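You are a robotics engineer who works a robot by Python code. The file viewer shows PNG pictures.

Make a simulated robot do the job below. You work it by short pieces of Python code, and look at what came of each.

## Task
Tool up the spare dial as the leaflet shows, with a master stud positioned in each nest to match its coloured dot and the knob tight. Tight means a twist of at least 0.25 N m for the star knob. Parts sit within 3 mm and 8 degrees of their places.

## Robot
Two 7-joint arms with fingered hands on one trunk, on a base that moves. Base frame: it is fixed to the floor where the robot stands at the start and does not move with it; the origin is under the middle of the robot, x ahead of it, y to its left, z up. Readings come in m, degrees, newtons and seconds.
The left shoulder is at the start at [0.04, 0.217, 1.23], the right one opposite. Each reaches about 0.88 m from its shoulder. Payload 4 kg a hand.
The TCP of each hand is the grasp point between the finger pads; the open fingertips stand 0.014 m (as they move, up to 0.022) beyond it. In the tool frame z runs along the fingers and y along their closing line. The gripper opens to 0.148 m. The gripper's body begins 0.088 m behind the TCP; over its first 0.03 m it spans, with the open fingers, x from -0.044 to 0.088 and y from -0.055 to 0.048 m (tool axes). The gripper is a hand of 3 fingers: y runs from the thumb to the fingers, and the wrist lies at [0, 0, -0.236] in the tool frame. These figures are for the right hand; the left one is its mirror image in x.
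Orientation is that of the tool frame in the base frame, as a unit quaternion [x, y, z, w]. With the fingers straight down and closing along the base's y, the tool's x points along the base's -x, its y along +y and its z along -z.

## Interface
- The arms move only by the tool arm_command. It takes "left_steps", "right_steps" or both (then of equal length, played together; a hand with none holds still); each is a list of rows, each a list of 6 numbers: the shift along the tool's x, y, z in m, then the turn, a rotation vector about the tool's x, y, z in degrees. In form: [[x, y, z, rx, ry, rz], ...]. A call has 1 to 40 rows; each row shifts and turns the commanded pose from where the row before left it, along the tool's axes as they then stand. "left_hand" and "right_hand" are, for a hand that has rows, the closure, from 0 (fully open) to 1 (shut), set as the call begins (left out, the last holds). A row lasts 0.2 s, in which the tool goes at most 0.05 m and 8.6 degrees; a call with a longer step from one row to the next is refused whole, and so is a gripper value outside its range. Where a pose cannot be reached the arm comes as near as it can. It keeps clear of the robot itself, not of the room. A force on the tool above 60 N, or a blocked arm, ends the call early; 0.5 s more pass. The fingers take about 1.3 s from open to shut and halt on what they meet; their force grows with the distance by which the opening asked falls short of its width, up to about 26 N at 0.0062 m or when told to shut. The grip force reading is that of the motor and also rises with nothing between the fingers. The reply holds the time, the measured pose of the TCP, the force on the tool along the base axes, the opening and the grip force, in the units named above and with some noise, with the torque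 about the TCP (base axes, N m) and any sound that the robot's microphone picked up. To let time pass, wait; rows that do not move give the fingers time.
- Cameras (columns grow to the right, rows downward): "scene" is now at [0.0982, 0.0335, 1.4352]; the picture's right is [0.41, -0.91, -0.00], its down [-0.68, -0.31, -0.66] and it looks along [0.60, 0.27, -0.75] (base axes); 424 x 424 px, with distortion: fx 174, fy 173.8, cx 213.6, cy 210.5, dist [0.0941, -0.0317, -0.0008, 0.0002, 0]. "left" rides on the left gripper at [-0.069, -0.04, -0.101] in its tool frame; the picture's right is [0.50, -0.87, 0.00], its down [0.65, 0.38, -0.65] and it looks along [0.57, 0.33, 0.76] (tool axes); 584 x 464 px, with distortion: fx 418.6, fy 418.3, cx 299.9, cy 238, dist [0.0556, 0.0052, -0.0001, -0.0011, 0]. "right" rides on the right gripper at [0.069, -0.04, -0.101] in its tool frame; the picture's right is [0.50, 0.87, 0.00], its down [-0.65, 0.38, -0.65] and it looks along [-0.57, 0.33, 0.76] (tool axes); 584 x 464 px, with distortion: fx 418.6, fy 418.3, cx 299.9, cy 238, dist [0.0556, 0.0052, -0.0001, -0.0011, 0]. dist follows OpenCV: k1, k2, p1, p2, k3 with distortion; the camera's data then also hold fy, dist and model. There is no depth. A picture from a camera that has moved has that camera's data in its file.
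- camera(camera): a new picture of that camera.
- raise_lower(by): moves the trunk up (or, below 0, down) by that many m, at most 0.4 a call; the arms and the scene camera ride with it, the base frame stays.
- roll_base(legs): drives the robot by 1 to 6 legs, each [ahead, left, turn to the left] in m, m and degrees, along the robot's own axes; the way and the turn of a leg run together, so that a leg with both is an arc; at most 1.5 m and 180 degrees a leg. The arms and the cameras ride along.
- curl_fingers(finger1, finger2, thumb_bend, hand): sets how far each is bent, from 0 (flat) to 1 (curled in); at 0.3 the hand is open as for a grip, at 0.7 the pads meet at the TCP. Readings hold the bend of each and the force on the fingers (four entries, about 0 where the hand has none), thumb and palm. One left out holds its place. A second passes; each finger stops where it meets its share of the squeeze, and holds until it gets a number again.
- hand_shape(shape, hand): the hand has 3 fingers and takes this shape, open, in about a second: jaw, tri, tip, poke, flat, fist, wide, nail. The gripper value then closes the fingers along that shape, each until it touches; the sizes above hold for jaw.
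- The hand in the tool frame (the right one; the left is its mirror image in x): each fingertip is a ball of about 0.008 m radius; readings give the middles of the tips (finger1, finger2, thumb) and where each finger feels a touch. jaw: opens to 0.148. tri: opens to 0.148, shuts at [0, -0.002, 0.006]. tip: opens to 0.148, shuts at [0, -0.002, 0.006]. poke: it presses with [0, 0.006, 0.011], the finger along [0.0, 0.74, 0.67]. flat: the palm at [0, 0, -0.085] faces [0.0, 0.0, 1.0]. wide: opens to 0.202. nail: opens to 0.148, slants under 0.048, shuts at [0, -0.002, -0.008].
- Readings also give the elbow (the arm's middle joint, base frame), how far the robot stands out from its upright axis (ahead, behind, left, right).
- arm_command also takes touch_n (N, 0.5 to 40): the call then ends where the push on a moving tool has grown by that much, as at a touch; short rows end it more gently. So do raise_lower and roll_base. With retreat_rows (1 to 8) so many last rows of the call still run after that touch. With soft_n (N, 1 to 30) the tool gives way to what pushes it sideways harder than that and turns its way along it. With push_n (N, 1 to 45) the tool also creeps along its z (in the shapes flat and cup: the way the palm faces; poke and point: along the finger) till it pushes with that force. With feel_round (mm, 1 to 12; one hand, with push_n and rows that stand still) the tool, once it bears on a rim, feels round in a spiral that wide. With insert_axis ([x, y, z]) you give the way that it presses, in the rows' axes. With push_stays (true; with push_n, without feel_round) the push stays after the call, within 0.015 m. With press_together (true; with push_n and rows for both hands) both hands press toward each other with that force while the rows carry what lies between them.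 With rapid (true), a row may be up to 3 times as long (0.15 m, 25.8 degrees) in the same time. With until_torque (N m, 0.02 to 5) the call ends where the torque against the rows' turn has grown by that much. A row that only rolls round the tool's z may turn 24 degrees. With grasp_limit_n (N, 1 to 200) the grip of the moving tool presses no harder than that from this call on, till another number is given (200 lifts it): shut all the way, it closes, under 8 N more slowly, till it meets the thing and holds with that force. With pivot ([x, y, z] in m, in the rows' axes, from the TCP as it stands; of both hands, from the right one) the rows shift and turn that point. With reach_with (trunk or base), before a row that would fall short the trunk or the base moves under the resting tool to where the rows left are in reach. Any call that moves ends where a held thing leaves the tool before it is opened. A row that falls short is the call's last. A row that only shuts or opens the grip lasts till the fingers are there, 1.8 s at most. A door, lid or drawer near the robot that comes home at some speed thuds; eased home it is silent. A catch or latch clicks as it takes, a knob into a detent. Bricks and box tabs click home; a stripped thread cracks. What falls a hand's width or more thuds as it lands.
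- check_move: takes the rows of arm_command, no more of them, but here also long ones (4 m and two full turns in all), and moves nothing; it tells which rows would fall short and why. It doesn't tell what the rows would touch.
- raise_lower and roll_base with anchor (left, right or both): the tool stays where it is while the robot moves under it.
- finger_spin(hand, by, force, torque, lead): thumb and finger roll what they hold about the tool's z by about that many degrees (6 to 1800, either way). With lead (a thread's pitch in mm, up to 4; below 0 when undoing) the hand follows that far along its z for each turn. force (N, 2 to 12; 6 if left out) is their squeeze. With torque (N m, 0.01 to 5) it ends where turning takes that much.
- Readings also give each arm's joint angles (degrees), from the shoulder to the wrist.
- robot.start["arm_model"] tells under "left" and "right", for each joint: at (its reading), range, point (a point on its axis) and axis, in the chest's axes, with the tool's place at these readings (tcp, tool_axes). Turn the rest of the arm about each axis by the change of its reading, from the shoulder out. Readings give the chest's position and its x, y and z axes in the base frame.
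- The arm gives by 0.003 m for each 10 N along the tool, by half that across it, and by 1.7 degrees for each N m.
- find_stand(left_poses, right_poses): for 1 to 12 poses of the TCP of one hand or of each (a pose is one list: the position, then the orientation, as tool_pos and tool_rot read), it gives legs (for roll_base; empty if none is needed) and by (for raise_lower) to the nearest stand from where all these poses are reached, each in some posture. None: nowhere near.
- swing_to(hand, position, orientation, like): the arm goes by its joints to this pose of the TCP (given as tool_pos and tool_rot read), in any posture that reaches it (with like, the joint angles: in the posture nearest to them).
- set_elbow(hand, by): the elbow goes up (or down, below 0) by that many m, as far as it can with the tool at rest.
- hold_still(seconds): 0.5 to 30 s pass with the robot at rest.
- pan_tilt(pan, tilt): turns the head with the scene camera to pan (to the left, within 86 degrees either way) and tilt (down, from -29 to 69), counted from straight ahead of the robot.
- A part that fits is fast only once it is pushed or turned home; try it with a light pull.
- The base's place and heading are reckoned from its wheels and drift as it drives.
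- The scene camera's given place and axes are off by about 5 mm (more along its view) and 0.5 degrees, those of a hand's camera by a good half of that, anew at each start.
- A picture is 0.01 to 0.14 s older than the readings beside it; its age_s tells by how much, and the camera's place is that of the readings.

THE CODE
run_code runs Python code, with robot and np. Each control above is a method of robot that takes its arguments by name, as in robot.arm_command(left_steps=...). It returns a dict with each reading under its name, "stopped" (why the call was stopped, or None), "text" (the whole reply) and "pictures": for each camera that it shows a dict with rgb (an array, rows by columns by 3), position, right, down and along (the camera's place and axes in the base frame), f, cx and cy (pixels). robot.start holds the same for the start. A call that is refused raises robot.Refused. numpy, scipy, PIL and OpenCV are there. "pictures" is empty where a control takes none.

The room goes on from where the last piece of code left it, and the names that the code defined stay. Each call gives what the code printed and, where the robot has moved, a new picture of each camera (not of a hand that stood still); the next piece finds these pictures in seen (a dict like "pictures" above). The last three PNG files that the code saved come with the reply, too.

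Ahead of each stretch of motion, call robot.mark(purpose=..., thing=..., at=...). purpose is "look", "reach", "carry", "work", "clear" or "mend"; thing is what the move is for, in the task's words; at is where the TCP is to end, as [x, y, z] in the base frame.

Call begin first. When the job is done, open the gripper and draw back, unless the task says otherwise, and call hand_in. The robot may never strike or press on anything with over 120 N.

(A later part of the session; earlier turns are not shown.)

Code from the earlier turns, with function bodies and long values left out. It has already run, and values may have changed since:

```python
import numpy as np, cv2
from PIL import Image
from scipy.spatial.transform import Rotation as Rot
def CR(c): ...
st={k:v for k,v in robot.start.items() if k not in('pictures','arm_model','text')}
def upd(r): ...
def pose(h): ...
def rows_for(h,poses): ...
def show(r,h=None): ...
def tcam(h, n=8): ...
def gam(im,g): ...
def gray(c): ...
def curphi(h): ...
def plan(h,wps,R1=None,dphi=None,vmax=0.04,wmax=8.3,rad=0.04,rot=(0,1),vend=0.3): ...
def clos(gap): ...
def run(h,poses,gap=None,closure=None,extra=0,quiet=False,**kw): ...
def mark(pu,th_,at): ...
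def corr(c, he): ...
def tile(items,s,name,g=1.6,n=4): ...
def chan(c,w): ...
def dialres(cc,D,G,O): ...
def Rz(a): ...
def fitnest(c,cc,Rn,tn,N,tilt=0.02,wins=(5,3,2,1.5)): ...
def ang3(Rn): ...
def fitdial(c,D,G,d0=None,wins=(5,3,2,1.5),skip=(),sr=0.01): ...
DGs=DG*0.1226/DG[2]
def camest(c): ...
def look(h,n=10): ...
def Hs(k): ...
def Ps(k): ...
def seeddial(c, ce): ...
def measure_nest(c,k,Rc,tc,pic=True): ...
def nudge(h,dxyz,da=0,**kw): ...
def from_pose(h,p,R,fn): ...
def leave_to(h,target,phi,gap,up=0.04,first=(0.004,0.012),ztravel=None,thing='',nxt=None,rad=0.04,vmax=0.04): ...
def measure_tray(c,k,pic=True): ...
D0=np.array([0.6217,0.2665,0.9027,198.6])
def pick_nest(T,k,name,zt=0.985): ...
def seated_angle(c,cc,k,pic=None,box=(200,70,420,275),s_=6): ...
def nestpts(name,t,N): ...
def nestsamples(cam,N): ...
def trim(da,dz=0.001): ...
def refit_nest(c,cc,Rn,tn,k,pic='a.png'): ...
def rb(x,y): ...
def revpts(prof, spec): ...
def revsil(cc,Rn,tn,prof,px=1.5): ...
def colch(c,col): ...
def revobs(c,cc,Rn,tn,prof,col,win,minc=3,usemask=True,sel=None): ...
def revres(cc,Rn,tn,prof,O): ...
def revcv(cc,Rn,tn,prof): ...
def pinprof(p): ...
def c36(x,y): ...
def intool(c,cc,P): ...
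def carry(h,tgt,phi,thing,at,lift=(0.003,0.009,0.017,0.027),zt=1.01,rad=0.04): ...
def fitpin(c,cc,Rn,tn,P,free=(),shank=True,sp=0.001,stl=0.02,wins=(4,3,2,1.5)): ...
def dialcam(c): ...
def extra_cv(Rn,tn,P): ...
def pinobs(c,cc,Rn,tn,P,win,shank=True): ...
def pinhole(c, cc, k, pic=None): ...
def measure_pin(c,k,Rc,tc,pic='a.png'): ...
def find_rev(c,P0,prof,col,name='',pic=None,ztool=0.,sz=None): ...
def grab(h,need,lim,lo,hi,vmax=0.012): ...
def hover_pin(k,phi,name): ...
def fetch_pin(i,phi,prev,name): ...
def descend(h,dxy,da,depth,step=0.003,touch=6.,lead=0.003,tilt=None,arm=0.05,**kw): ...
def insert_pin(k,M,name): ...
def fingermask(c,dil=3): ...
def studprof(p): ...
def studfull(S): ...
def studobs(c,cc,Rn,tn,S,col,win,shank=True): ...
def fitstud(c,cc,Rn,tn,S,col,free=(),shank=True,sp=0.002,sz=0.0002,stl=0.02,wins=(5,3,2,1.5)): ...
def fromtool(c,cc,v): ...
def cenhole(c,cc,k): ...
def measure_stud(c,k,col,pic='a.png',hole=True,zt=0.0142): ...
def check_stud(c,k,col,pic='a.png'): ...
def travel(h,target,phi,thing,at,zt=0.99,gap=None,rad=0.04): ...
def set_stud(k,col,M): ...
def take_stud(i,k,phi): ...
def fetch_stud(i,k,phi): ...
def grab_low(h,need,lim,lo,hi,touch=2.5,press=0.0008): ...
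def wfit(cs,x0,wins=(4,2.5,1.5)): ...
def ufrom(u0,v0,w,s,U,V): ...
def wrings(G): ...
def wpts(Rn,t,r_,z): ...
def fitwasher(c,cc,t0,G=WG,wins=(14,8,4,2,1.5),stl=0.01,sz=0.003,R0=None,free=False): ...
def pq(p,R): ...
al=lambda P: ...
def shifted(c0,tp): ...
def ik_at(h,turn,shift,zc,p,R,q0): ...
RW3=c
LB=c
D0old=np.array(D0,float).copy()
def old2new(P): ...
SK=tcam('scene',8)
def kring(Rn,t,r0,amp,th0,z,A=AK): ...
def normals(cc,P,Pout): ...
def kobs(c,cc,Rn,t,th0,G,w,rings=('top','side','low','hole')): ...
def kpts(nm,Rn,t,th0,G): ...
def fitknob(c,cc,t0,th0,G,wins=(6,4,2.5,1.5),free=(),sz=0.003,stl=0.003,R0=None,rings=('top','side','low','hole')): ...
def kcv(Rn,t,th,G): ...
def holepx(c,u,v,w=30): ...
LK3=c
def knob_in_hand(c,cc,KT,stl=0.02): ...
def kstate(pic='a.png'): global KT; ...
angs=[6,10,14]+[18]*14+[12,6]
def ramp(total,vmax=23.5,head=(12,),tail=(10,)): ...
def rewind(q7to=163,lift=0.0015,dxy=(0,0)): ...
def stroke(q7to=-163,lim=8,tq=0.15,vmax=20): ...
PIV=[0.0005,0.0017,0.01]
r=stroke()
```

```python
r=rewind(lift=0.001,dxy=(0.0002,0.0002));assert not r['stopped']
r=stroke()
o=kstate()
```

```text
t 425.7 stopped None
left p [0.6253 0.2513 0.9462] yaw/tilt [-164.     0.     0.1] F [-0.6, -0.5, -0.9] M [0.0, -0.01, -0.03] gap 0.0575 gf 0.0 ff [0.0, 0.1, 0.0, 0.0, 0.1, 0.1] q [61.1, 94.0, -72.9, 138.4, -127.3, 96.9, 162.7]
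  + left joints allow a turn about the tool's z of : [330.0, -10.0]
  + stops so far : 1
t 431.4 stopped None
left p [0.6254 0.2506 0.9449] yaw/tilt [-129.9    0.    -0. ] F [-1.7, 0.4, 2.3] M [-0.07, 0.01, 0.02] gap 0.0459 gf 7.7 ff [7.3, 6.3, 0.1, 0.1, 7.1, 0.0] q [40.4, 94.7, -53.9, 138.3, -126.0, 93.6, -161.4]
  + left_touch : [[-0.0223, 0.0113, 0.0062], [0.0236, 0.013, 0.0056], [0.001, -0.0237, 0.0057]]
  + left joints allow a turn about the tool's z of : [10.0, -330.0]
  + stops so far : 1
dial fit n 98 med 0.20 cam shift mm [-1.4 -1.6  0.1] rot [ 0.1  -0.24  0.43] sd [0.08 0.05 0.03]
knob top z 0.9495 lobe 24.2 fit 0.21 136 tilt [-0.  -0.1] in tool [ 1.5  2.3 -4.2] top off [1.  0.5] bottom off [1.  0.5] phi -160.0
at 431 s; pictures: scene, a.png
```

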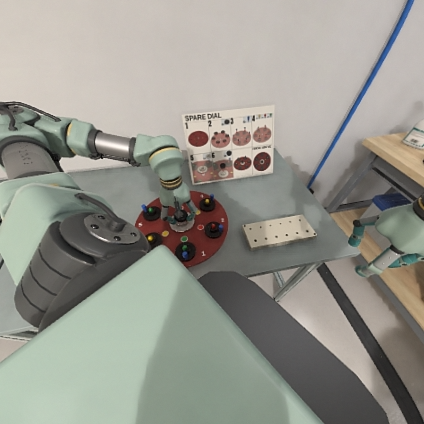

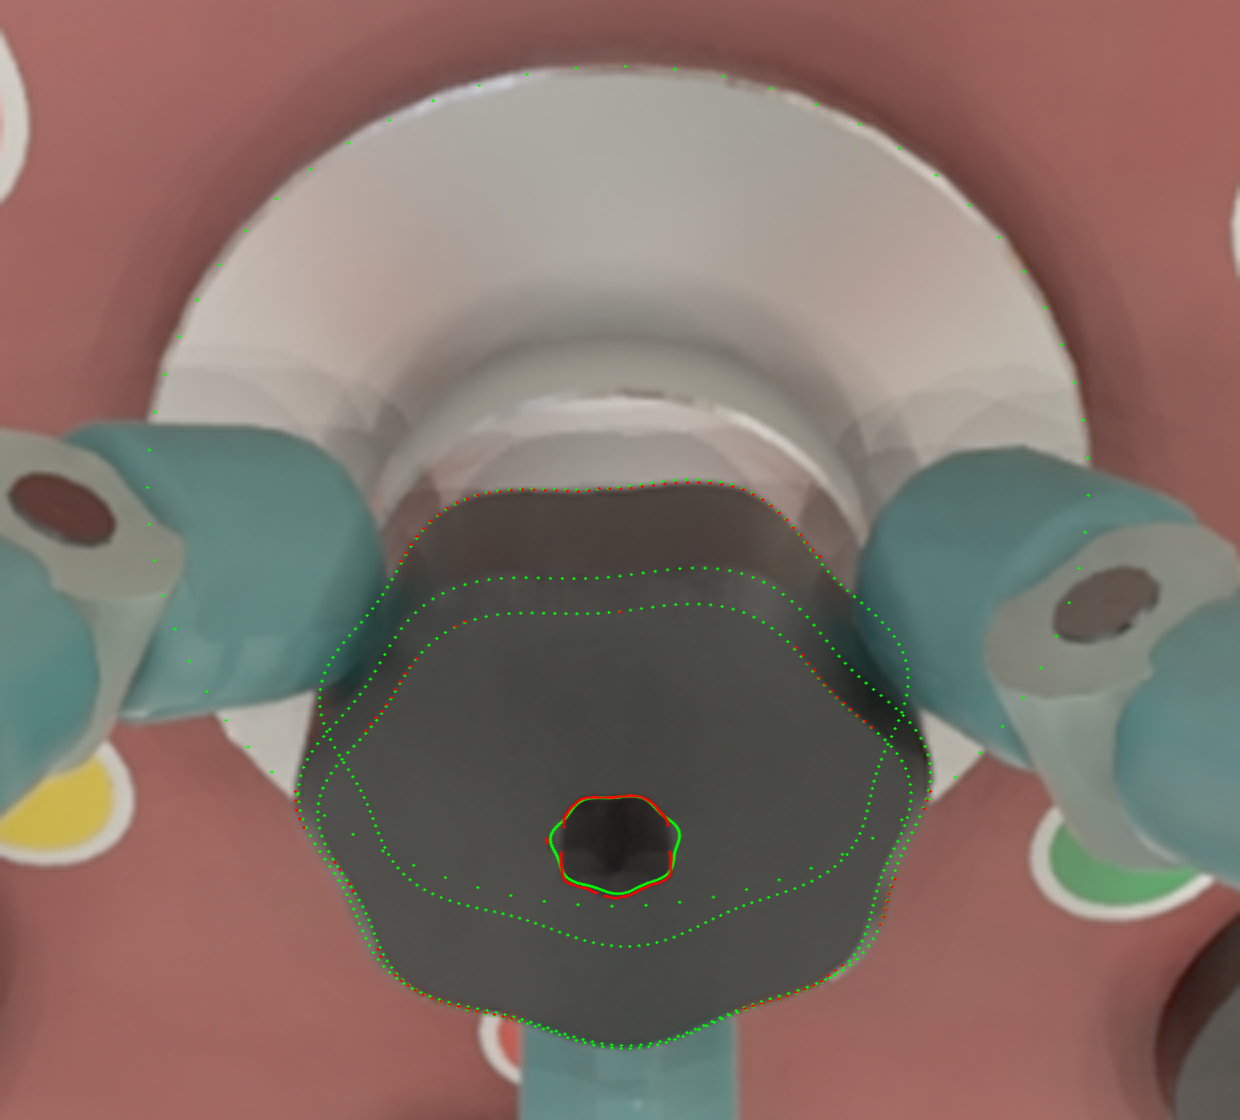

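```python
r=rewind(lift=0.0016,dxy=(0.0003,-0.0003));assert not r['stopped']
r=stroke(vmax=17)
o=kstate()
```

```text
t 435.2 stopped None
left p [0.6263 0.2508 0.9472] yaw/tilt [-165.6    0.1   -0. ] F [-0.4, 0.2, 1.1] M [-0.02, -0.01, -0.01] gap 0.0571 gf 0.2 ff [0.0, 0.1, 0.1, 0.0, 0.1, 0.0] q [44.2, 94.6, -57.0, 138.2, -125.9, 94.6, 162.2]
  + left joints allow a turn about the tool's z of : [330.0, -10.0]
  + stops so far : 1
t 441.9 stopped None
left p [0.6252 0.2503 0.9452] yaw/tilt [-130.6   -0.    -0.1] F [1.6, 0.0, 1.5] M [-0.04, -0.06, 0.06] gap 0.0456 gf 8.6 ff [7.5, 8.9, 0.1, 0.0, 5.0, 0.1] q [21.7, 96.7, -37.4, 138.6, -124.2, 89.2, -159.8]
  + left_touch : [[-0.0216, 0.0139, 0.0058], [0.0235, 0.013, 0.0067], [-0.0002, -0.0223, 0.0051]]
  + left joints allow a turn about the tool's z of : [10.0, -330.0]
  + stops so far : 1
dial fit n 98 med 0.21 cam shift mm [-1.5 -1.5  0.3] rot [ 0.14 -0.29  0.23] sd [0.07 0.04 0.02]
knob top z 0.9482 lobe 9.0 fit 0.28 133 tilt [-0.3  0.3] in tool [ 1.8  2.8 -2.9] top off [0.9 0.3] bottom off [1.1 0.2] phi -160.7
at 442 s; pictures: scene, a.png
```

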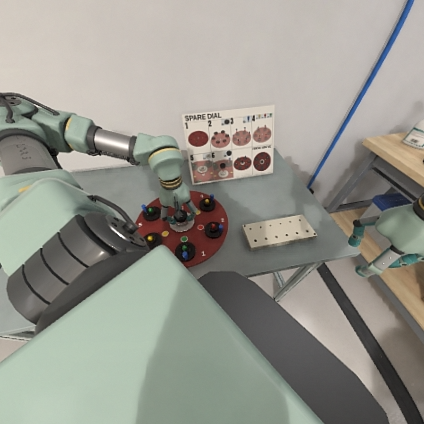

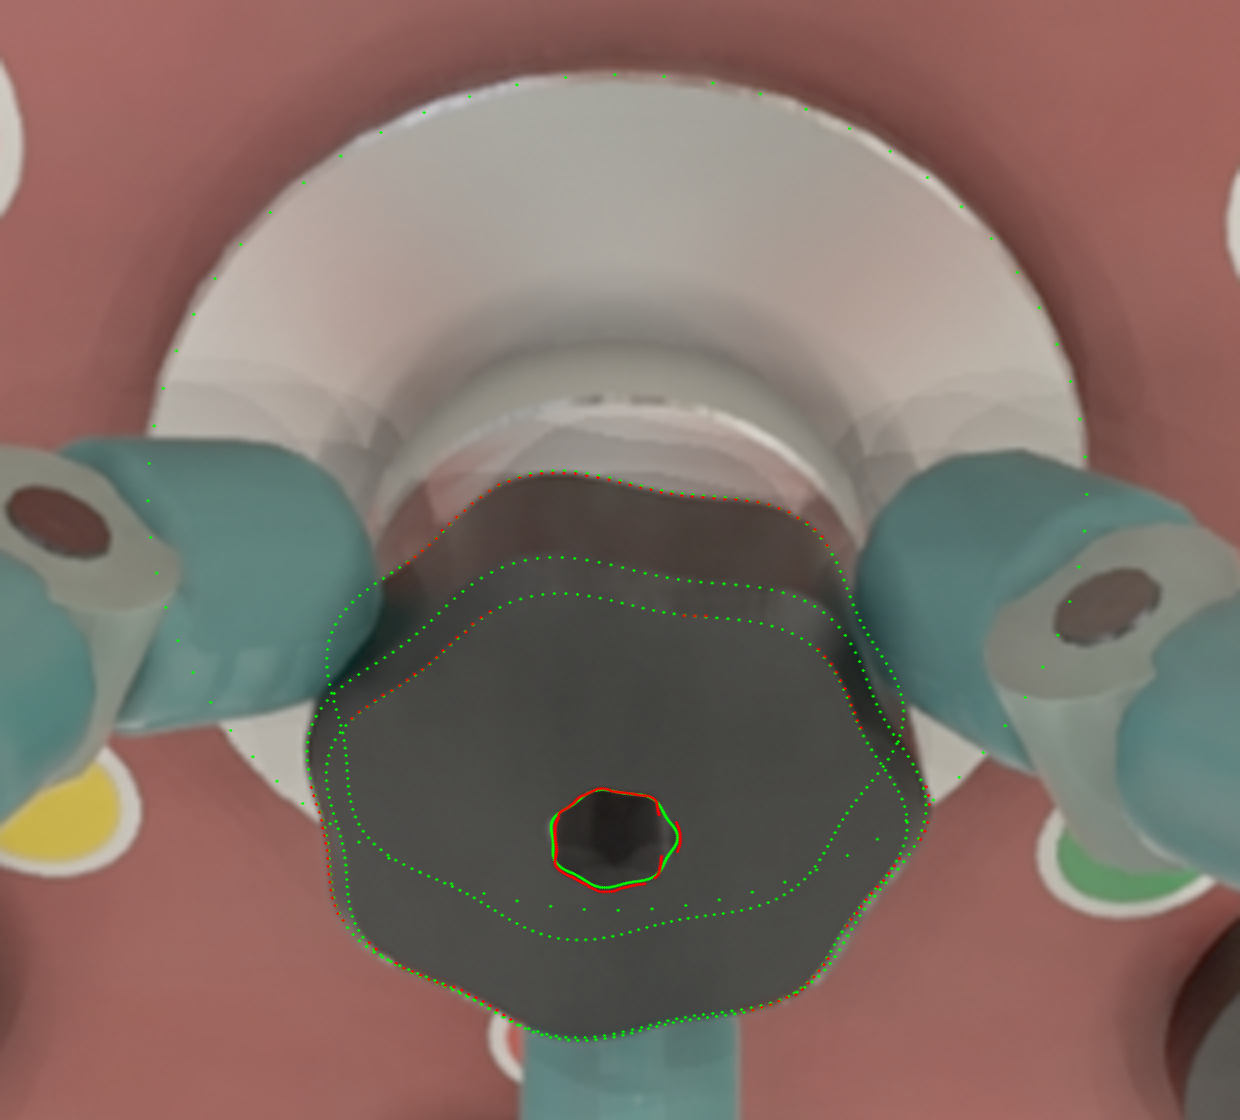

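```python
p,R=pose('left');dd=R.apply([0.0006,0.0011,0]);PIV=[0.0004,0.0012,0.01]
r=rewind(lift=0.0008,dxy=dd[:2]);assert not r['stopped']
r=stroke(vmax=13)
print([robot.camera(camera='left').get('left_moment') for i in range(3)])
o=kstate()
```

```text
t 445.8 stopped None
left p [0.6266 0.2516 0.9446] yaw/tilt [-167.8    0.     0.1] F [0.7, 0.0, -0.3] M [0.01, 0.02, -0.01] gap 0.0558 gf 0.1 ff [0.1, 0.0, 0.0, 0.0, 0.1, 0.0] q [34.2, 95.2, -48.3, 138.1, -125.4, 92.7, 161.0]
  + left joints allow a turn about the tool's z of : [360.0, -10.0]
  + stops so far : 1
t 451.3 stopped stopped in row 19 (left hand): the torque grew by the amount asked; the commanded pose is now the measured one
left p [0.6247 0.2486 0.9432] yaw/tilt [-22.7   0.2   0.2] F [-2.8, -0.5, -0.3] M [0.01, -0.01, 0.0] gap 0.0456 gf 8.5 ff [8.6, 5.9, 0.0, 0.0, 8.5, 0.1] q [19.3, 95.8, -34.9, 137.9, -124.5, 90.2, -52.4]
  + left_touch : [[-0.023, 0.0127, 0.0057], [0.0216, 0.013, 0.0047], [-0.0009, -0.0237, 0.006]]
  + left joints allow a turn about the tool's z of : [170.0, -220.0]
  + stops so far : 1
  + stopped in row 19 (left hand) : the torque grew by the amount asked; the commanded pose is now the measured one
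[None, None, None]
dial fit n 50 med 0.22 cam shift mm [ 6.  -3.8  1.6] rot [ 0.18  0.41 -0.17] sd [0.15 0.13 0.15]
knob top z 0.9488 lobe 3.1 fit 0.20 180 tilt [ 0.6 -0. ] in tool [ 1.3  1.8 -4.6] top off [ 3.6 -1.3] bottom off [ 3.3 -1.3] phi -52.8
at 451 s; pictures: scene, left, a.png
```

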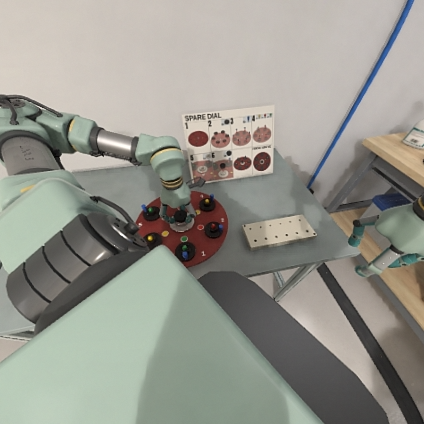

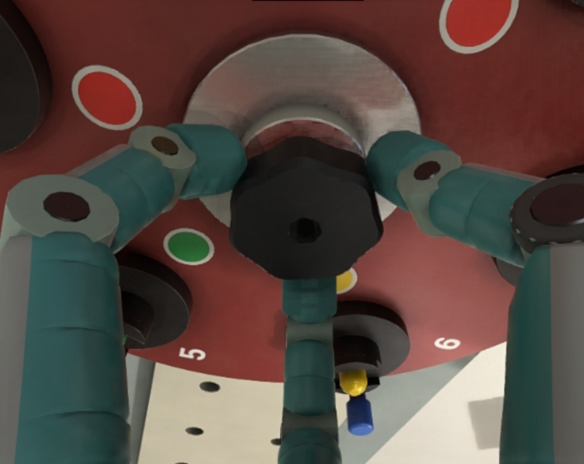

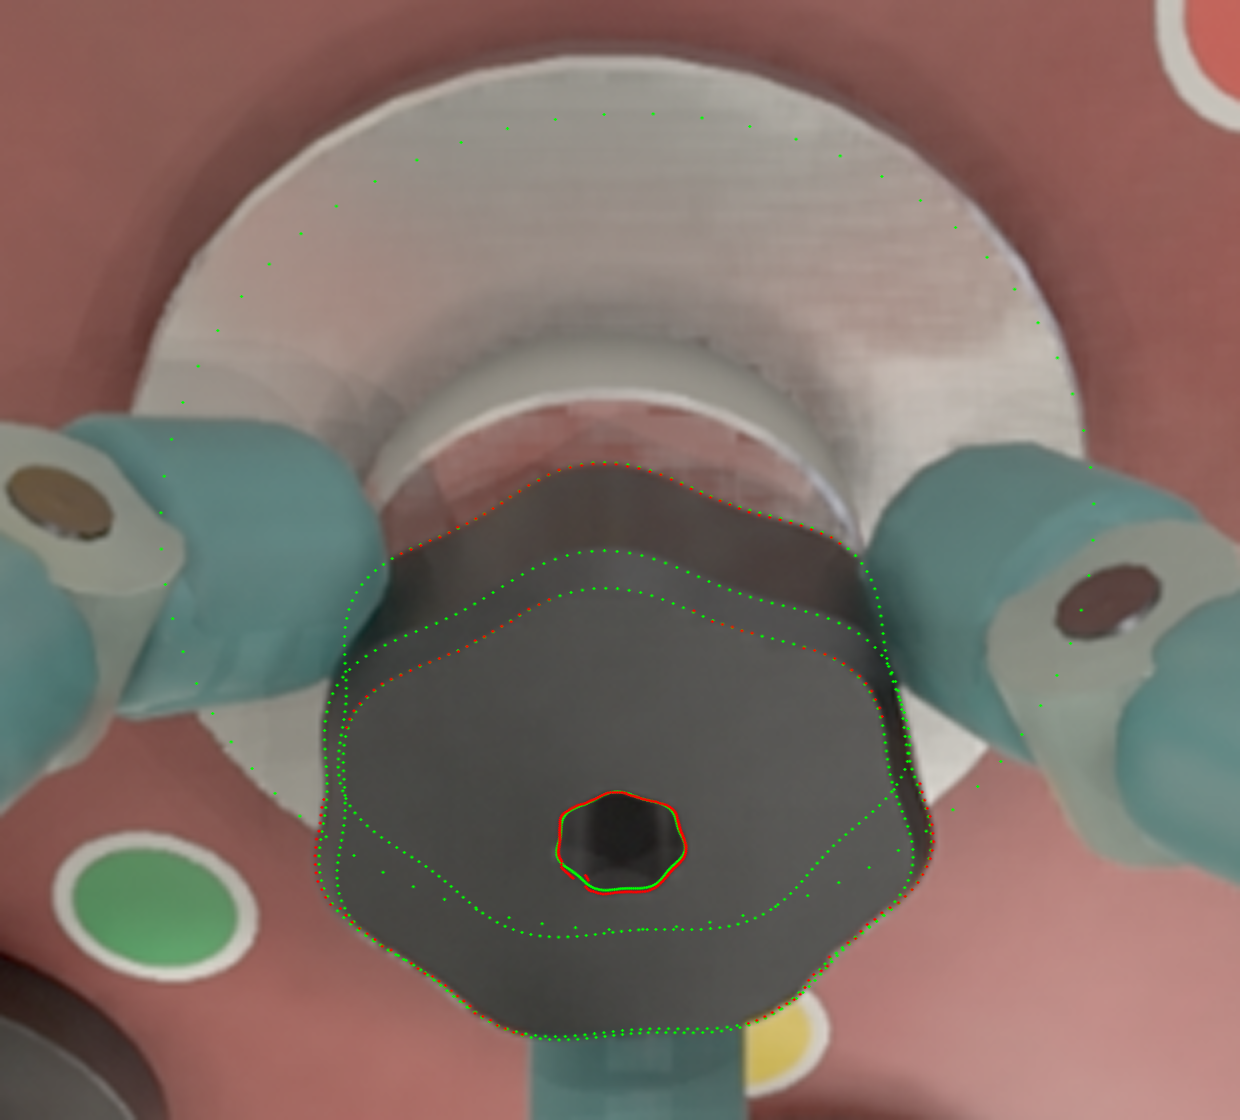

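```python
c=o[0];LT=c;ce=camest(c);D0ref=np.array(D0).copy()
def dialangle(c,rng=np.arange(-16,6.1,2.)):
    gray(c);chan(c,(1,0,0));chan(c,(0,0.5,0.5));fingermask(c);ce=camest(c);best=None
    for da in rng:
        D=D0ref.copy();D[3]+=da
        try: d,m,O,cov=fitdial(ce,D,DGs,np.zeros(6),wins=(8,5,3,1.5),sr=0.004)
        except Exception as ex: continue
        cc=corr(ce,d);sc=(np.abs(dialres(cc,D,DGs,O))<0.3).sum();rv=np.degrees(Rot.from_matrix(CR(cc)@CR(ce).T).as_rotvec())
        print(da,sc,'%.2f'%m,((cc['position']-ce['position'])*1000).round(1),rv.round(2))
        if best is None or sc>best[0]: best=(sc,da,rv[2],cc)
    return best
b=dialangle(c)
SN=tcam('scene',8)
tile([(SK,181,222,55),(SN,181,222,55)],660,'b.png',g=1.2,n=2)
```

```text
-16.0 26 0.03 [ 1.  -0.   0.9] [ 0. -0.  0.]
-14.0 26 0.04 [ 1.  -0.   0.9] [ 0. -0.  0.]
-12.0 30 0.07 [-0.4  2.1 -0.4] [-0.03  0.01 -0.01]
-10.0 25 0.04 [ 1.2 -0.3  1. ] [ 0. -0. -0.]
-8.0 26 0.03 [ 1.  -0.   0.9] [ 0. -0.  0.]
-6.0 26 0.03 [ 1.1 -0.2  1. ] [ 0. -0.  0.]
-4.0 19 0.25 [ 8.9 -9.1  6.8] [ 0.04  0.07 -0.02]
-2.0 25 0.03 [ 1.1 -0.1  0.9] [ 0. -0.  0.]
0.0 35 0.21 [-2.6  0.1  2.5] [-0.35 -0.33 -0.44]
2.0 82 0.26 [ 0.5 -2.3  0.6] [ 0.08  0.17 -1.04]
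4.0 89 0.21 [ 2.1 -1.1  0.4] [0.25 0.02 0.76]
6.0 59 0.19 [-0.7  2.1  2.6] [-0.36 -0.43  0.45]
at 451 s; pictures: b.png
```

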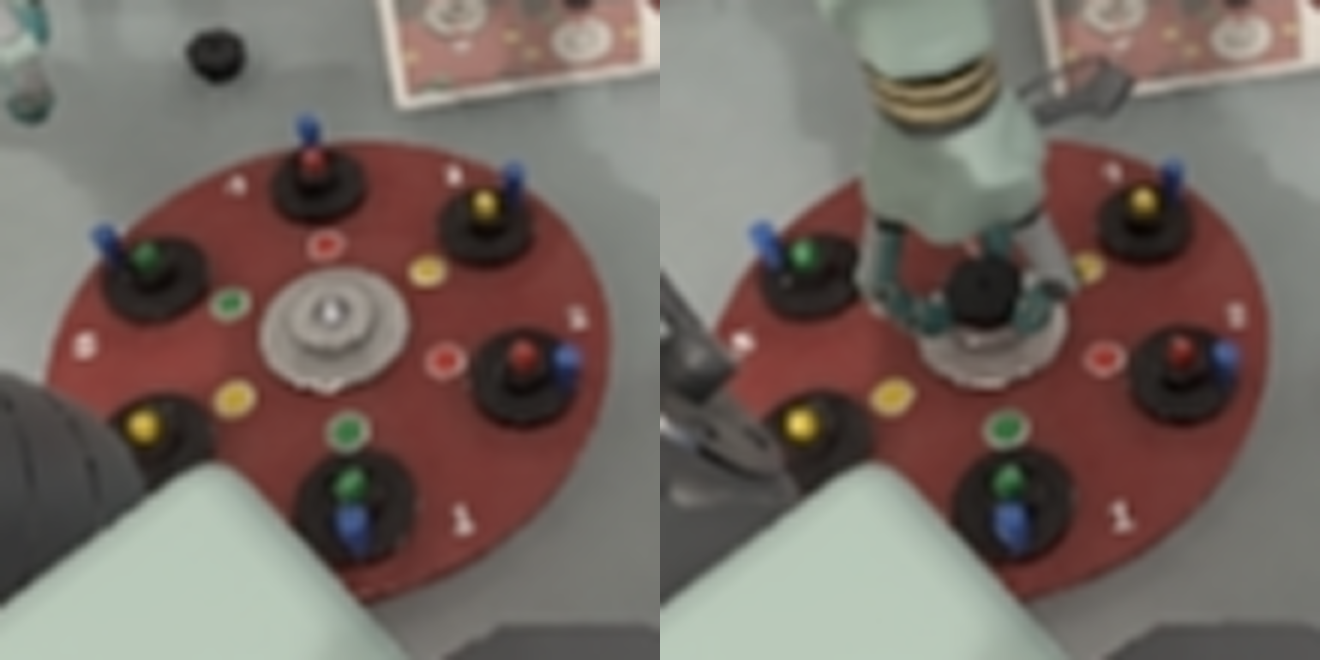

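```python
for i in range(3):
    x=robot.camera(camera='left');pc=x['pictures']['left'];print(pc.get('age_s'),np.degrees(np.arctan2(-pc['along'][1],-pc['along'][0])),pc['position'],[k for k in x if k!='pictures'][:8])
r=robot.hold_still(seconds=0.5);upd(r);show(r,'left');print({k:v for k,v in r.items() if 'mean' in k})
c=look('left');print(np.degrees(np.arctan2(-c['along'][1],-c['along'][0])),curphi('left'))
b=dialangle(c,(-2,0,2,4))
```

```text
0.117 -52.57837840387057 [0.6733 0.185  1.0414] ['stopped', 'text', 'taken']
0.117 -52.57837840387057 [0.6733 0.185  1.0414] ['stopped', 'text', 'taken']
0.117 -52.57837840387057 [0.6733 0.185  1.0414] ['stopped', 'text', 'taken']
t 451.8 stopped None
left p [0.6246 0.2484 0.9432] yaw/tilt [-21.7   0.3   0.3] F [-4.0, -0.7, 2.5] M [-0.02, 0.01, -0.11] gap 0.0452 gf 7.9 ff [8.5, 6.2, 0.0, 0.0, 8.1, 0.0] q [19.4, 95.7, -34.9, 137.8, -124.6, 90.4, -51.3]
  + left_mean force : [-3.7, -0.22, 1.28]
  + left_touch : [[-0.0242, 0.012, 0.0057], [0.0199, 0.0131, 0.0047], [-0.0001, -0.0227, 0.0054]]
  + right_mean force : [-0.04, 0.13, -0.24]
  + stops so far : 1
{'left_mean force': [-3.7, -0.22, 1.28], 'right_mean force': [-0.04, 0.13, -0.24]}
-51.65871009359514 -51.777311995148274
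-2 78 0.26 [-0.8 -3.1 -0.5] [ 0.09  0.36 -1.64]
0 93 0.19 [ 0.9 -1.8 -0.7] [0.22 0.26 0.16]
2 61 0.32 [ 2.3 -0.4 -0.7] [0.34 0.08 1.95]
4 37 0.29 [-2.   4.4  0.6] [-0.44 -0.22  0.16]
at 452 s; pictures: scene
```

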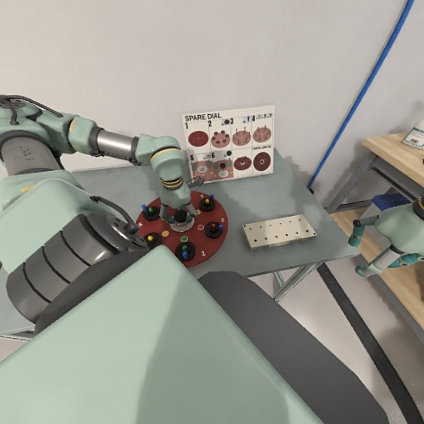

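```python
p,R=pose('left');d=R.inv().apply([-0.0005,0,0]);mark('work','star knob',p)
r=robot.arm_command(left_steps=[[*d,0,0,1.0]]+[[0,0,0,0,0,1.5]]*6,left_hand=1.0,grasp_limit_n=16,until_torque=0.7,pivot=PIV);upd(r);show(r,'left')
print(r.get('heard'))
```

```text
t 453.9 stopped None
left p [0.627  0.2484 0.9429] yaw/tilt [-31.1   0.2   0.4] F [-0.6, -2.5, -0.1] M [0.04, -0.01, 0.32] gap 0.0444 gf 15.9 ff [13.6, 17.1, 0.0, 0.0, 14.5, 0.1] q [18.6, 95.6, -34.0, 137.7, -124.6, 90.6, -60.8]
  + left_touch : [[-0.0208, 0.0152, 0.0061], [0.0235, 0.0102, 0.0052], [0.0003, -0.0234, 0.0053]]
  + left joints allow a turn about the tool's z of : [160.0, -230.0]
  + stops so far : 1
None
at 454 s; pictures: scene, left
```

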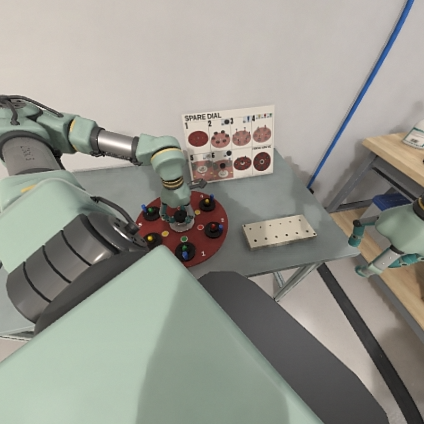

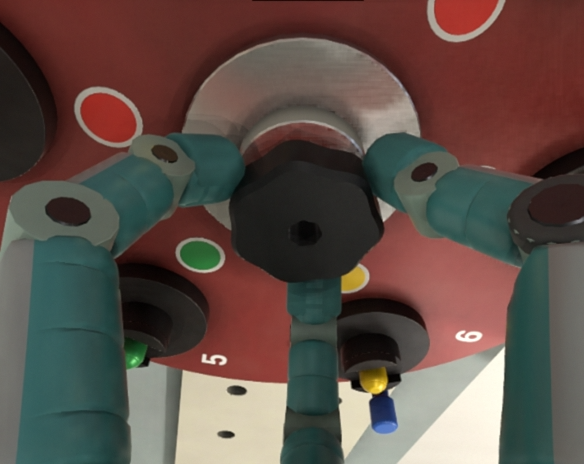

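```python
o=kstate(None)
r=robot.arm_command(left_steps=[[0,0,0,0,0,1.2]]*5+[[0]*6]*2,until_torque=0.4,pivot=PIV);upd(r);show(r,'left')
print(r.get('heard'))
o=kstate()
```

```text
dial fit n 101 med 0.17 cam shift mm [-0.1 -2.   0.1] rot [0.18 0.02 0.04] sd [0.09 0.06 0.04]
knob top z 0.9475 lobe 51.3 fit 0.22 174 tilt [ 0.2 -0. ] in tool [ 2.1  2.2 -4.7] top off [-0.5  0.7] bottom off [-0.6  0.7] phi -61.2
t 455.5 stopped None
left p [0.6265 0.2484 0.943 ] yaw/tilt [-37.1   0.1   0.3] F [0.4, -2.7, 0.2] M [0.03, -0.06, 0.53] gap 0.044 gf 16.4 ff [15.0, 16.6, 0.0, 0.0, 13.4, 0.0] q [18.1, 95.6, -33.5, 137.9, -124.7, 90.7, -66.6]
  + left_mean force : [-0.15, -2.89, 0.39]
  + left_touch : [[-0.0215, 0.0149, 0.0057], [0.0226, 0.0115, 0.0049], [-0.0002, -0.0233, 0.005]]
  + right_mean force : [-0.01, -0.14, -0.03]
  + left joints allow a turn about the tool's z of : [150.0, -240.0]
  + stops so far : 1
None
dial fit n 113 med 0.13 cam shift mm [ 0.1 -1.6  0.1] rot [ 0.22 -0.04  0.26] sd [0.09 0.06 0.03]
knob top z 0.9475 lobe 45.7 fit 0.20 178 tilt [ 0.3 -0.1] in tool [ 1.8  2.3 -4.6] top off [-0.5  0.7] bottom off [-0.6  0.8] phi -67.2
at 455 s; pictures: scene, left, a.png
```

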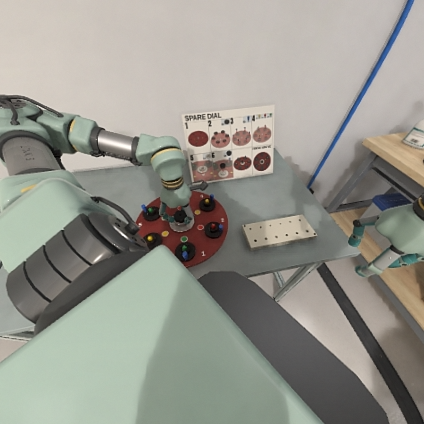

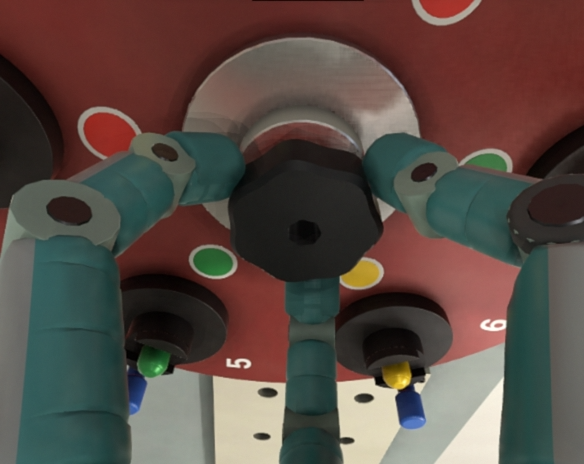

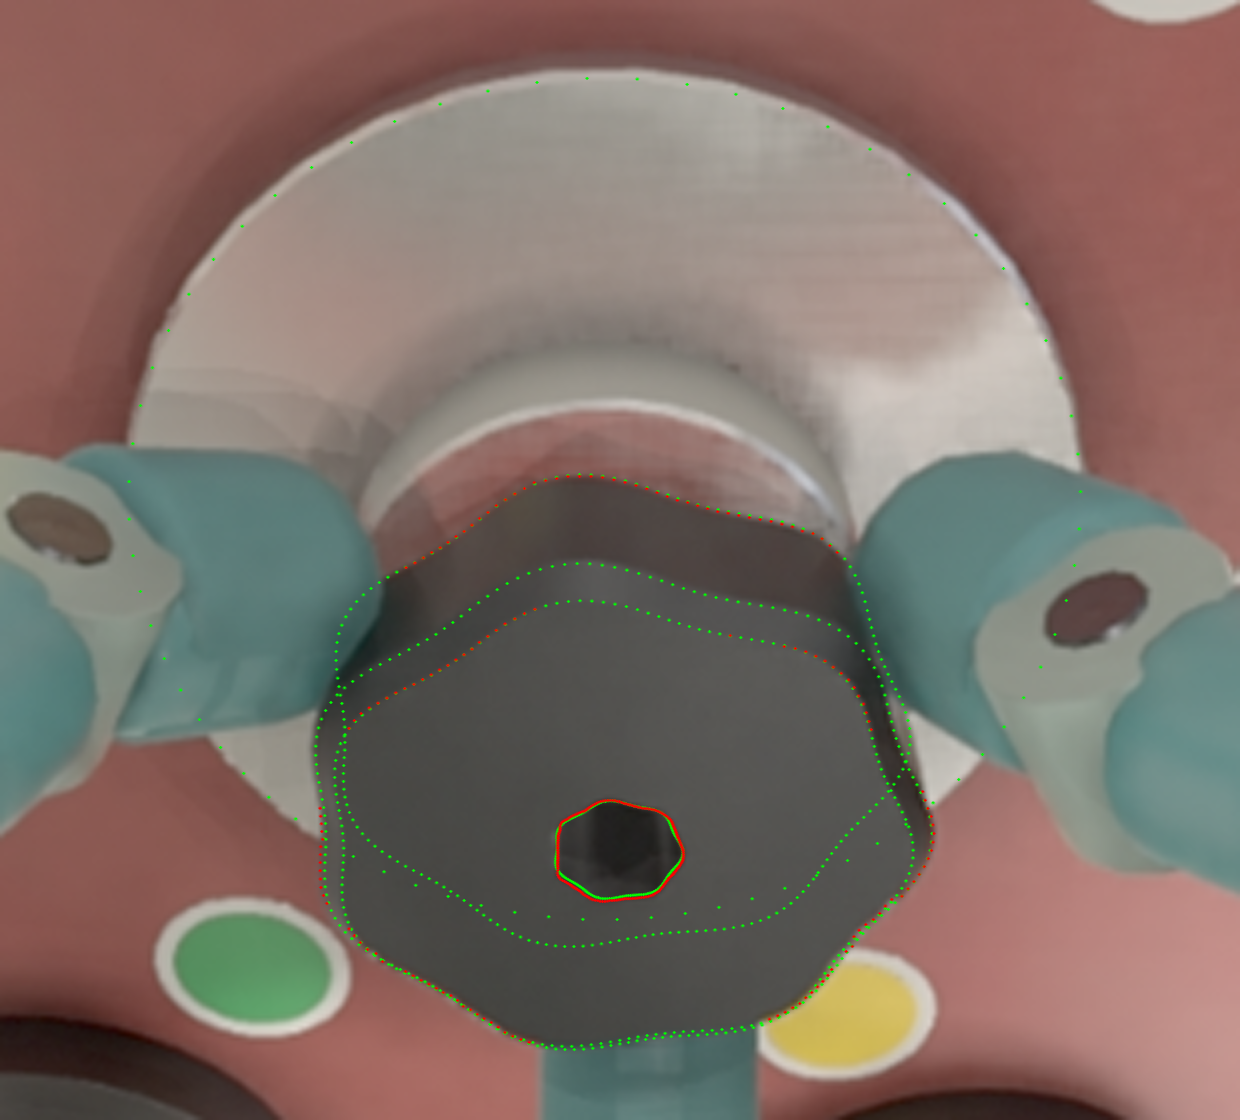

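```python
h='left';p,R=pose(h)
tg=np.r_[D0[:2]+0.17*np.array([np.cos(np.radians(112)),np.sin(np.radians(112))]),1.09]
mark('clear','star knob',tg)
r=run(h,[(p,R)],gap=0.062,quiet=True) if False else robot.arm_command(left_steps=[[0]*6],left_hand=clos(0.062));upd(r);show(r,h);print(r.get('heard'))
o=kstate('b.png')
# seating of the studs and pins from the close pictures already taken
for nm,c_,ks in (('LK3',LK3,((4,'red'),(3,'yellow'))),('now',o[0],((5,'green'),(6,'yellow')))):
    for k,col in ks:
        try: check_stud(c_,k,col,pic='a.png' if k==4 else None)
        except Exception as ex: print(k,ex)
```

```text
t 456.7 stopped None
left p [0.6248 0.2501 0.9426] yaw/tilt [-37.9   0.4   0.3] F [0.7, -0.7, -0.5] M [-0.02, 0.01, -0.02] gap 0.0619 gf 0.1 ff [0.0, 0.0, 0.1, 0.1, 0.1, 0.0] q [18.1, 95.8, -33.6, 137.8, -124.4, 90.4, -67.5]
  + left_mean force : [0.6, -0.78, -0.3]
  + right_mean force : [-0.12, 0.09, 0.0]
  + left joints allow a turn about the tool's z of : [150.0, -240.0]
  + stops so far : 1
None
dial fit n 92 med 0.16 cam shift mm [ 0.6 -2.1  0.6] rot [0.24 0.07 0.02] sd [0.1  0.08 0.04]
knob top z 0.9476 lobe 46.0 fit 0.23 170 tilt [ 0.1 -0.1] in tool [ 1.3  1.4 -4.7] top off [-0.4  0.8] bottom off [-0.5  0.9] phi -68.0
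dial fit n 82 med 0.12 cam shift mm [-1.  -0.8  0.7] rot [-0.13 -0.2   0.16] sd [0.1  0.08 0.04]
stud at 4 offset mm [-0.   -0.02  2.23] med 0.14
dial fit n 82 med 0.12 cam shift mm [-1.  -0.8  0.7] rot [-0.13 -0.2   0.16] sd [0.1  0.08 0.04]
stud at 3 offset mm [-0.02 -0.03  0.62] med 0.13
dial fit n 92 med 0.16 cam shift mm [ 0.6 -2.1  0.6] rot [0.24 0.07 0.02] sd [0.1  0.08 0.04]
stud at 5 offset mm [0.11 0.   1.33] med 0.14
dial fit n 92 med 0.16 cam shift mm [ 0.6 -2.1  0.6] rot [0.24 0.07 0.02] sd [0.1  0.08 0.04]
stud at 6 offset mm [-0.05 -0.04  0.18] med 0.20
at 457 s; pictures: scene, left, b.png, a.png
```

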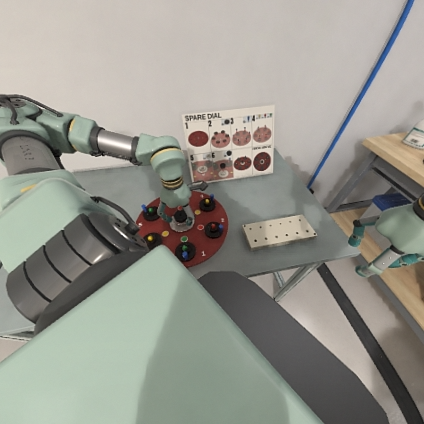

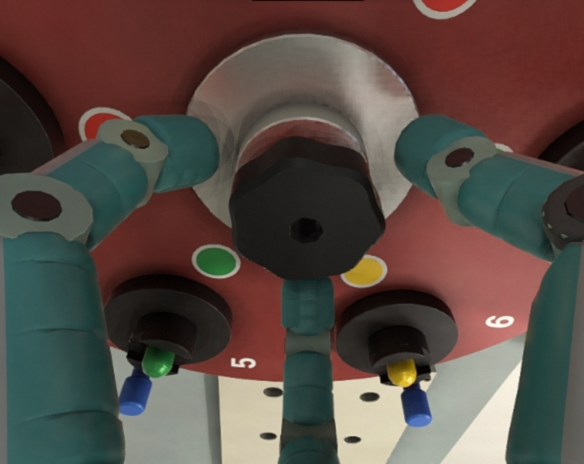

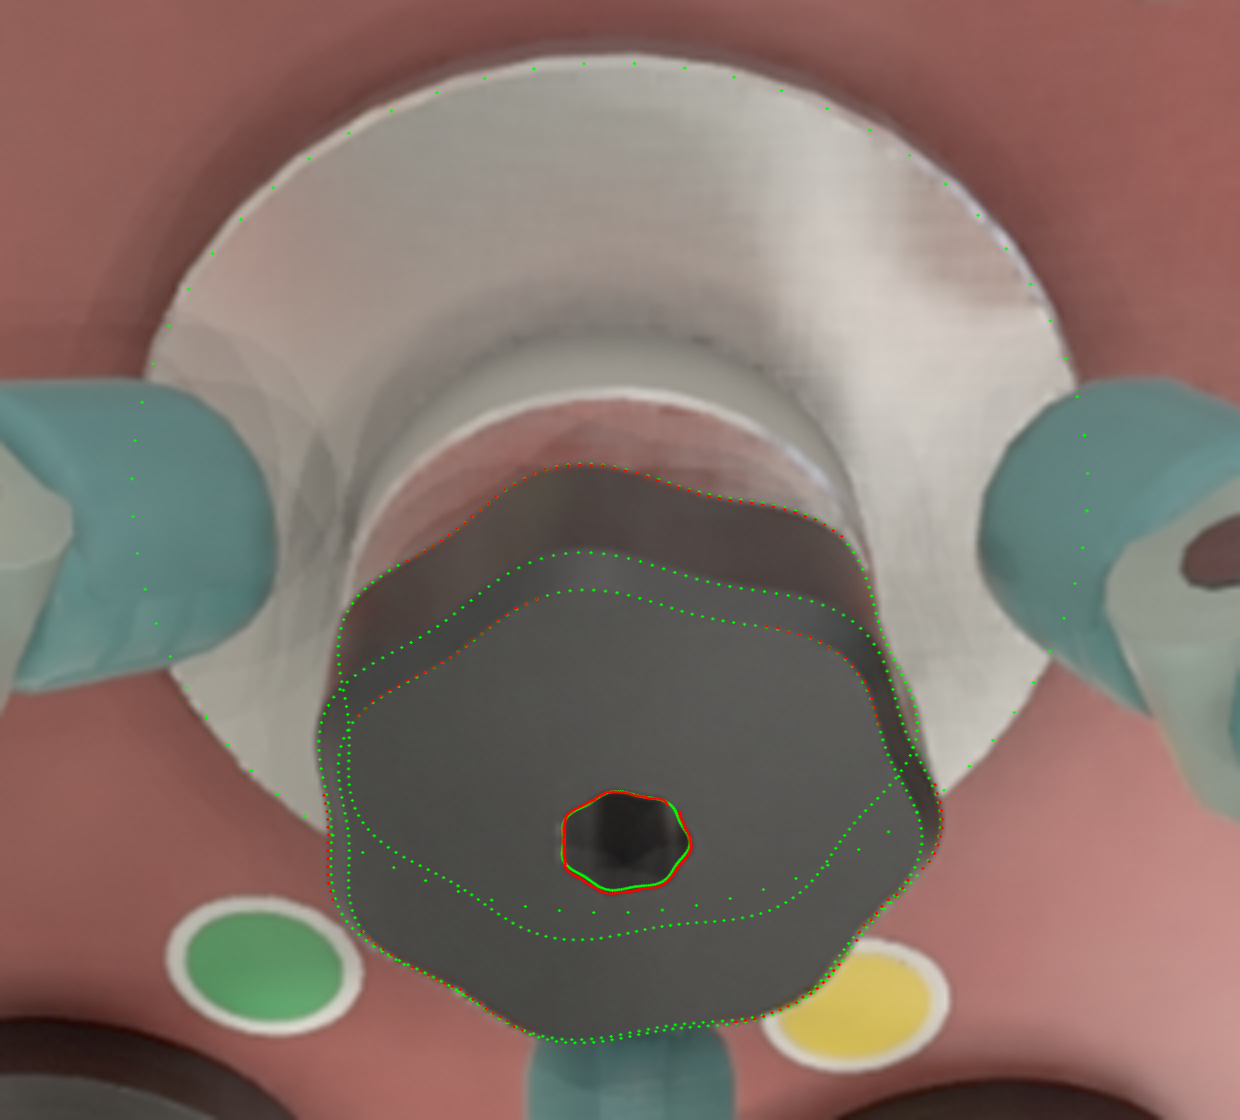

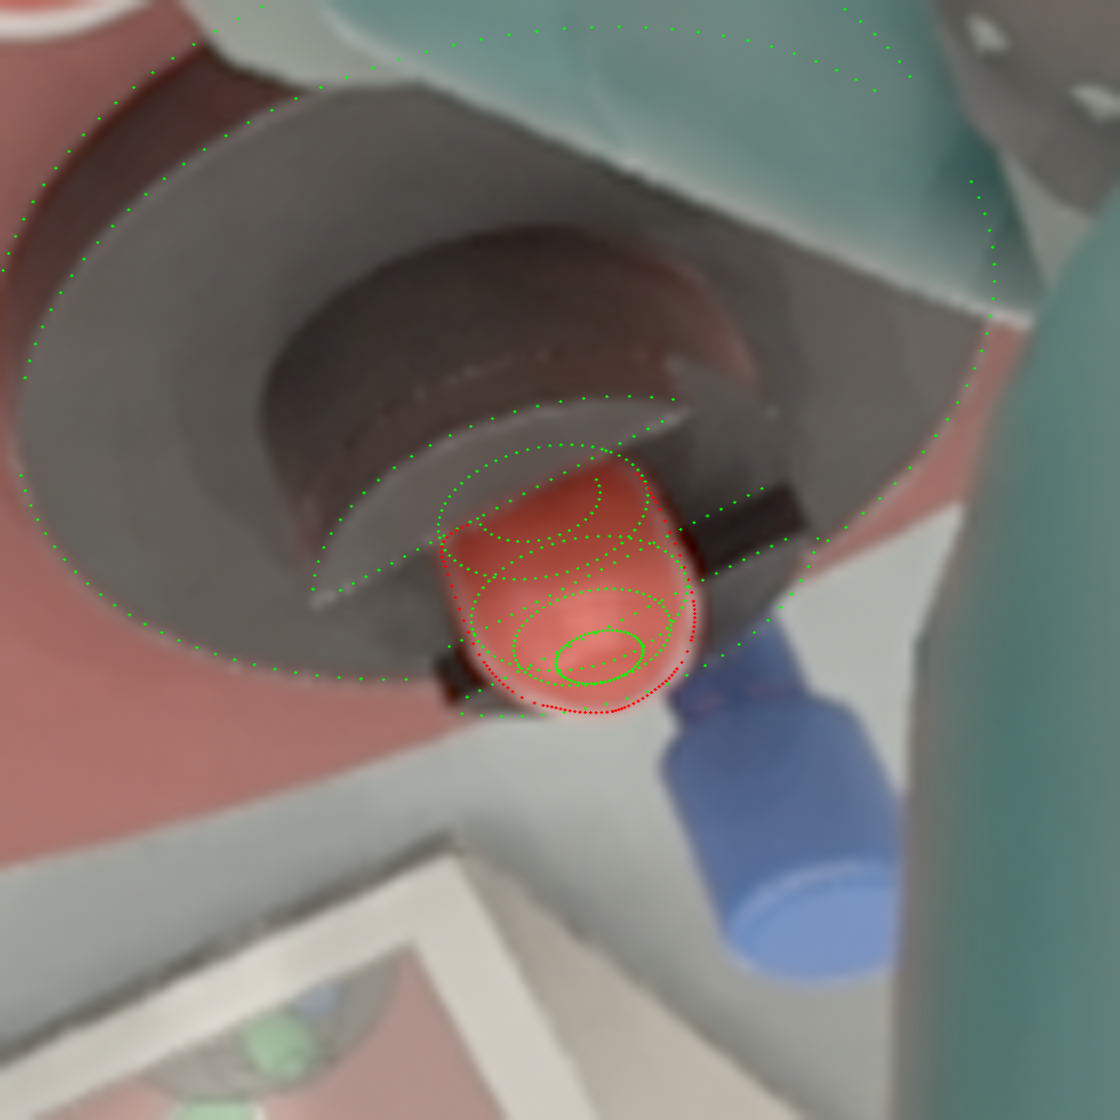

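```python
Dn=np.array(D0).copy()
D0[:]=D0old
try:
    check_stud(RW3,1,'green',pic=None)
    for k,col in ((2,'red'),(5,'green'),(6,'yellow')): check_stud(LB,k,col,pic=None)
finally: D0[:]=Dn
p,R=pose(h)
tg=np.r_[D0[:2]+0.17*np.array([np.cos(np.radians(-68)),np.sin(np.radians(-68))]),1.11]
poses=[(p+[0,0,z],R) for z in (0.005,0.017)]
poses+=from_pose(h,*poses[-1],lambda:plan(h,[[p[0],p[1],1.04],tg],R,rad=0.05))
print(robot.check_move(left_steps=rows_for(h,poses))['text'])
mark('clear','star knob',tg)
r=run(h,poses,gap=0.09,extra=1)
c=look('left');LF=c
Image.fromarray(gam(np.asarray(c['rgbf'],float),1.4)).resize((1168,928),Image.BICUBIC).save('a.png')
SF=tcam('scene',8);Image.fromarray(SF['rgb'][80:310,90:350]).resize((1300,1150),Image.BICUBIC).save('b.png')
```

```text
dial fit n 111 med 0.16 cam shift mm [1.7 1.5 0.8] rot [0.04 0.01 0.02] sd [0.18 0.16 0.08]
stud at 1 offset mm [ 0.   -0.07  0.75] med 0.17
dial fit n 109 med 0.21 cam shift mm [-4.6  9.4  1.2] rot [-0.08  0.24  0.9 ] sd [0.2  0.18 0.13]
stud at 2 offset mm [-0.01  0.    1.8 ] med 0.07
dial fit n 109 med 0.21 cam shift mm [-4.6  9.4  1.2] rot [-0.08  0.24  0.9 ] sd [0.2  0.18 0.13]
stud at 5 offset mm [ 0.1  -0.06  0.32] med 0.32
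dial fit n 109 med 0.21 cam shift mm [-4.6  9.4  1.2] rot [-0.08  0.24  0.9 ] sd [0.2  0.18 0.13]
stud at 6 offset mm [ 0.03 -0.03  0.3 ] med 0.16
every row is in reach
left fingertips at the last pose, as now bent (base frame): [[0.73, 0.085, 1.104], [0.676, 0.126, 1.104], [0.667, 0.059, 1.104]]
t 459.9 stopped None
left p [0.6915 0.0881 1.1109] yaw/tilt [-37.6   0.1   0.3] F [0.9, -0.1, -0.5] M [0.0, 0.04, 0.0] gap 0.0893 gf 0.1 ff [0.0, 0.0, 0.0, 0.1, 0.0, 0.0] q [88.1, 60.2, -63.2, 113.2, -142.5, 150.4, -94.1]
  + left joints allow a turn about the tool's z of : [90.0, -270.0]
  + stops so far : 1
at 460 s; pictures: scene, left, a.png, b.png
```

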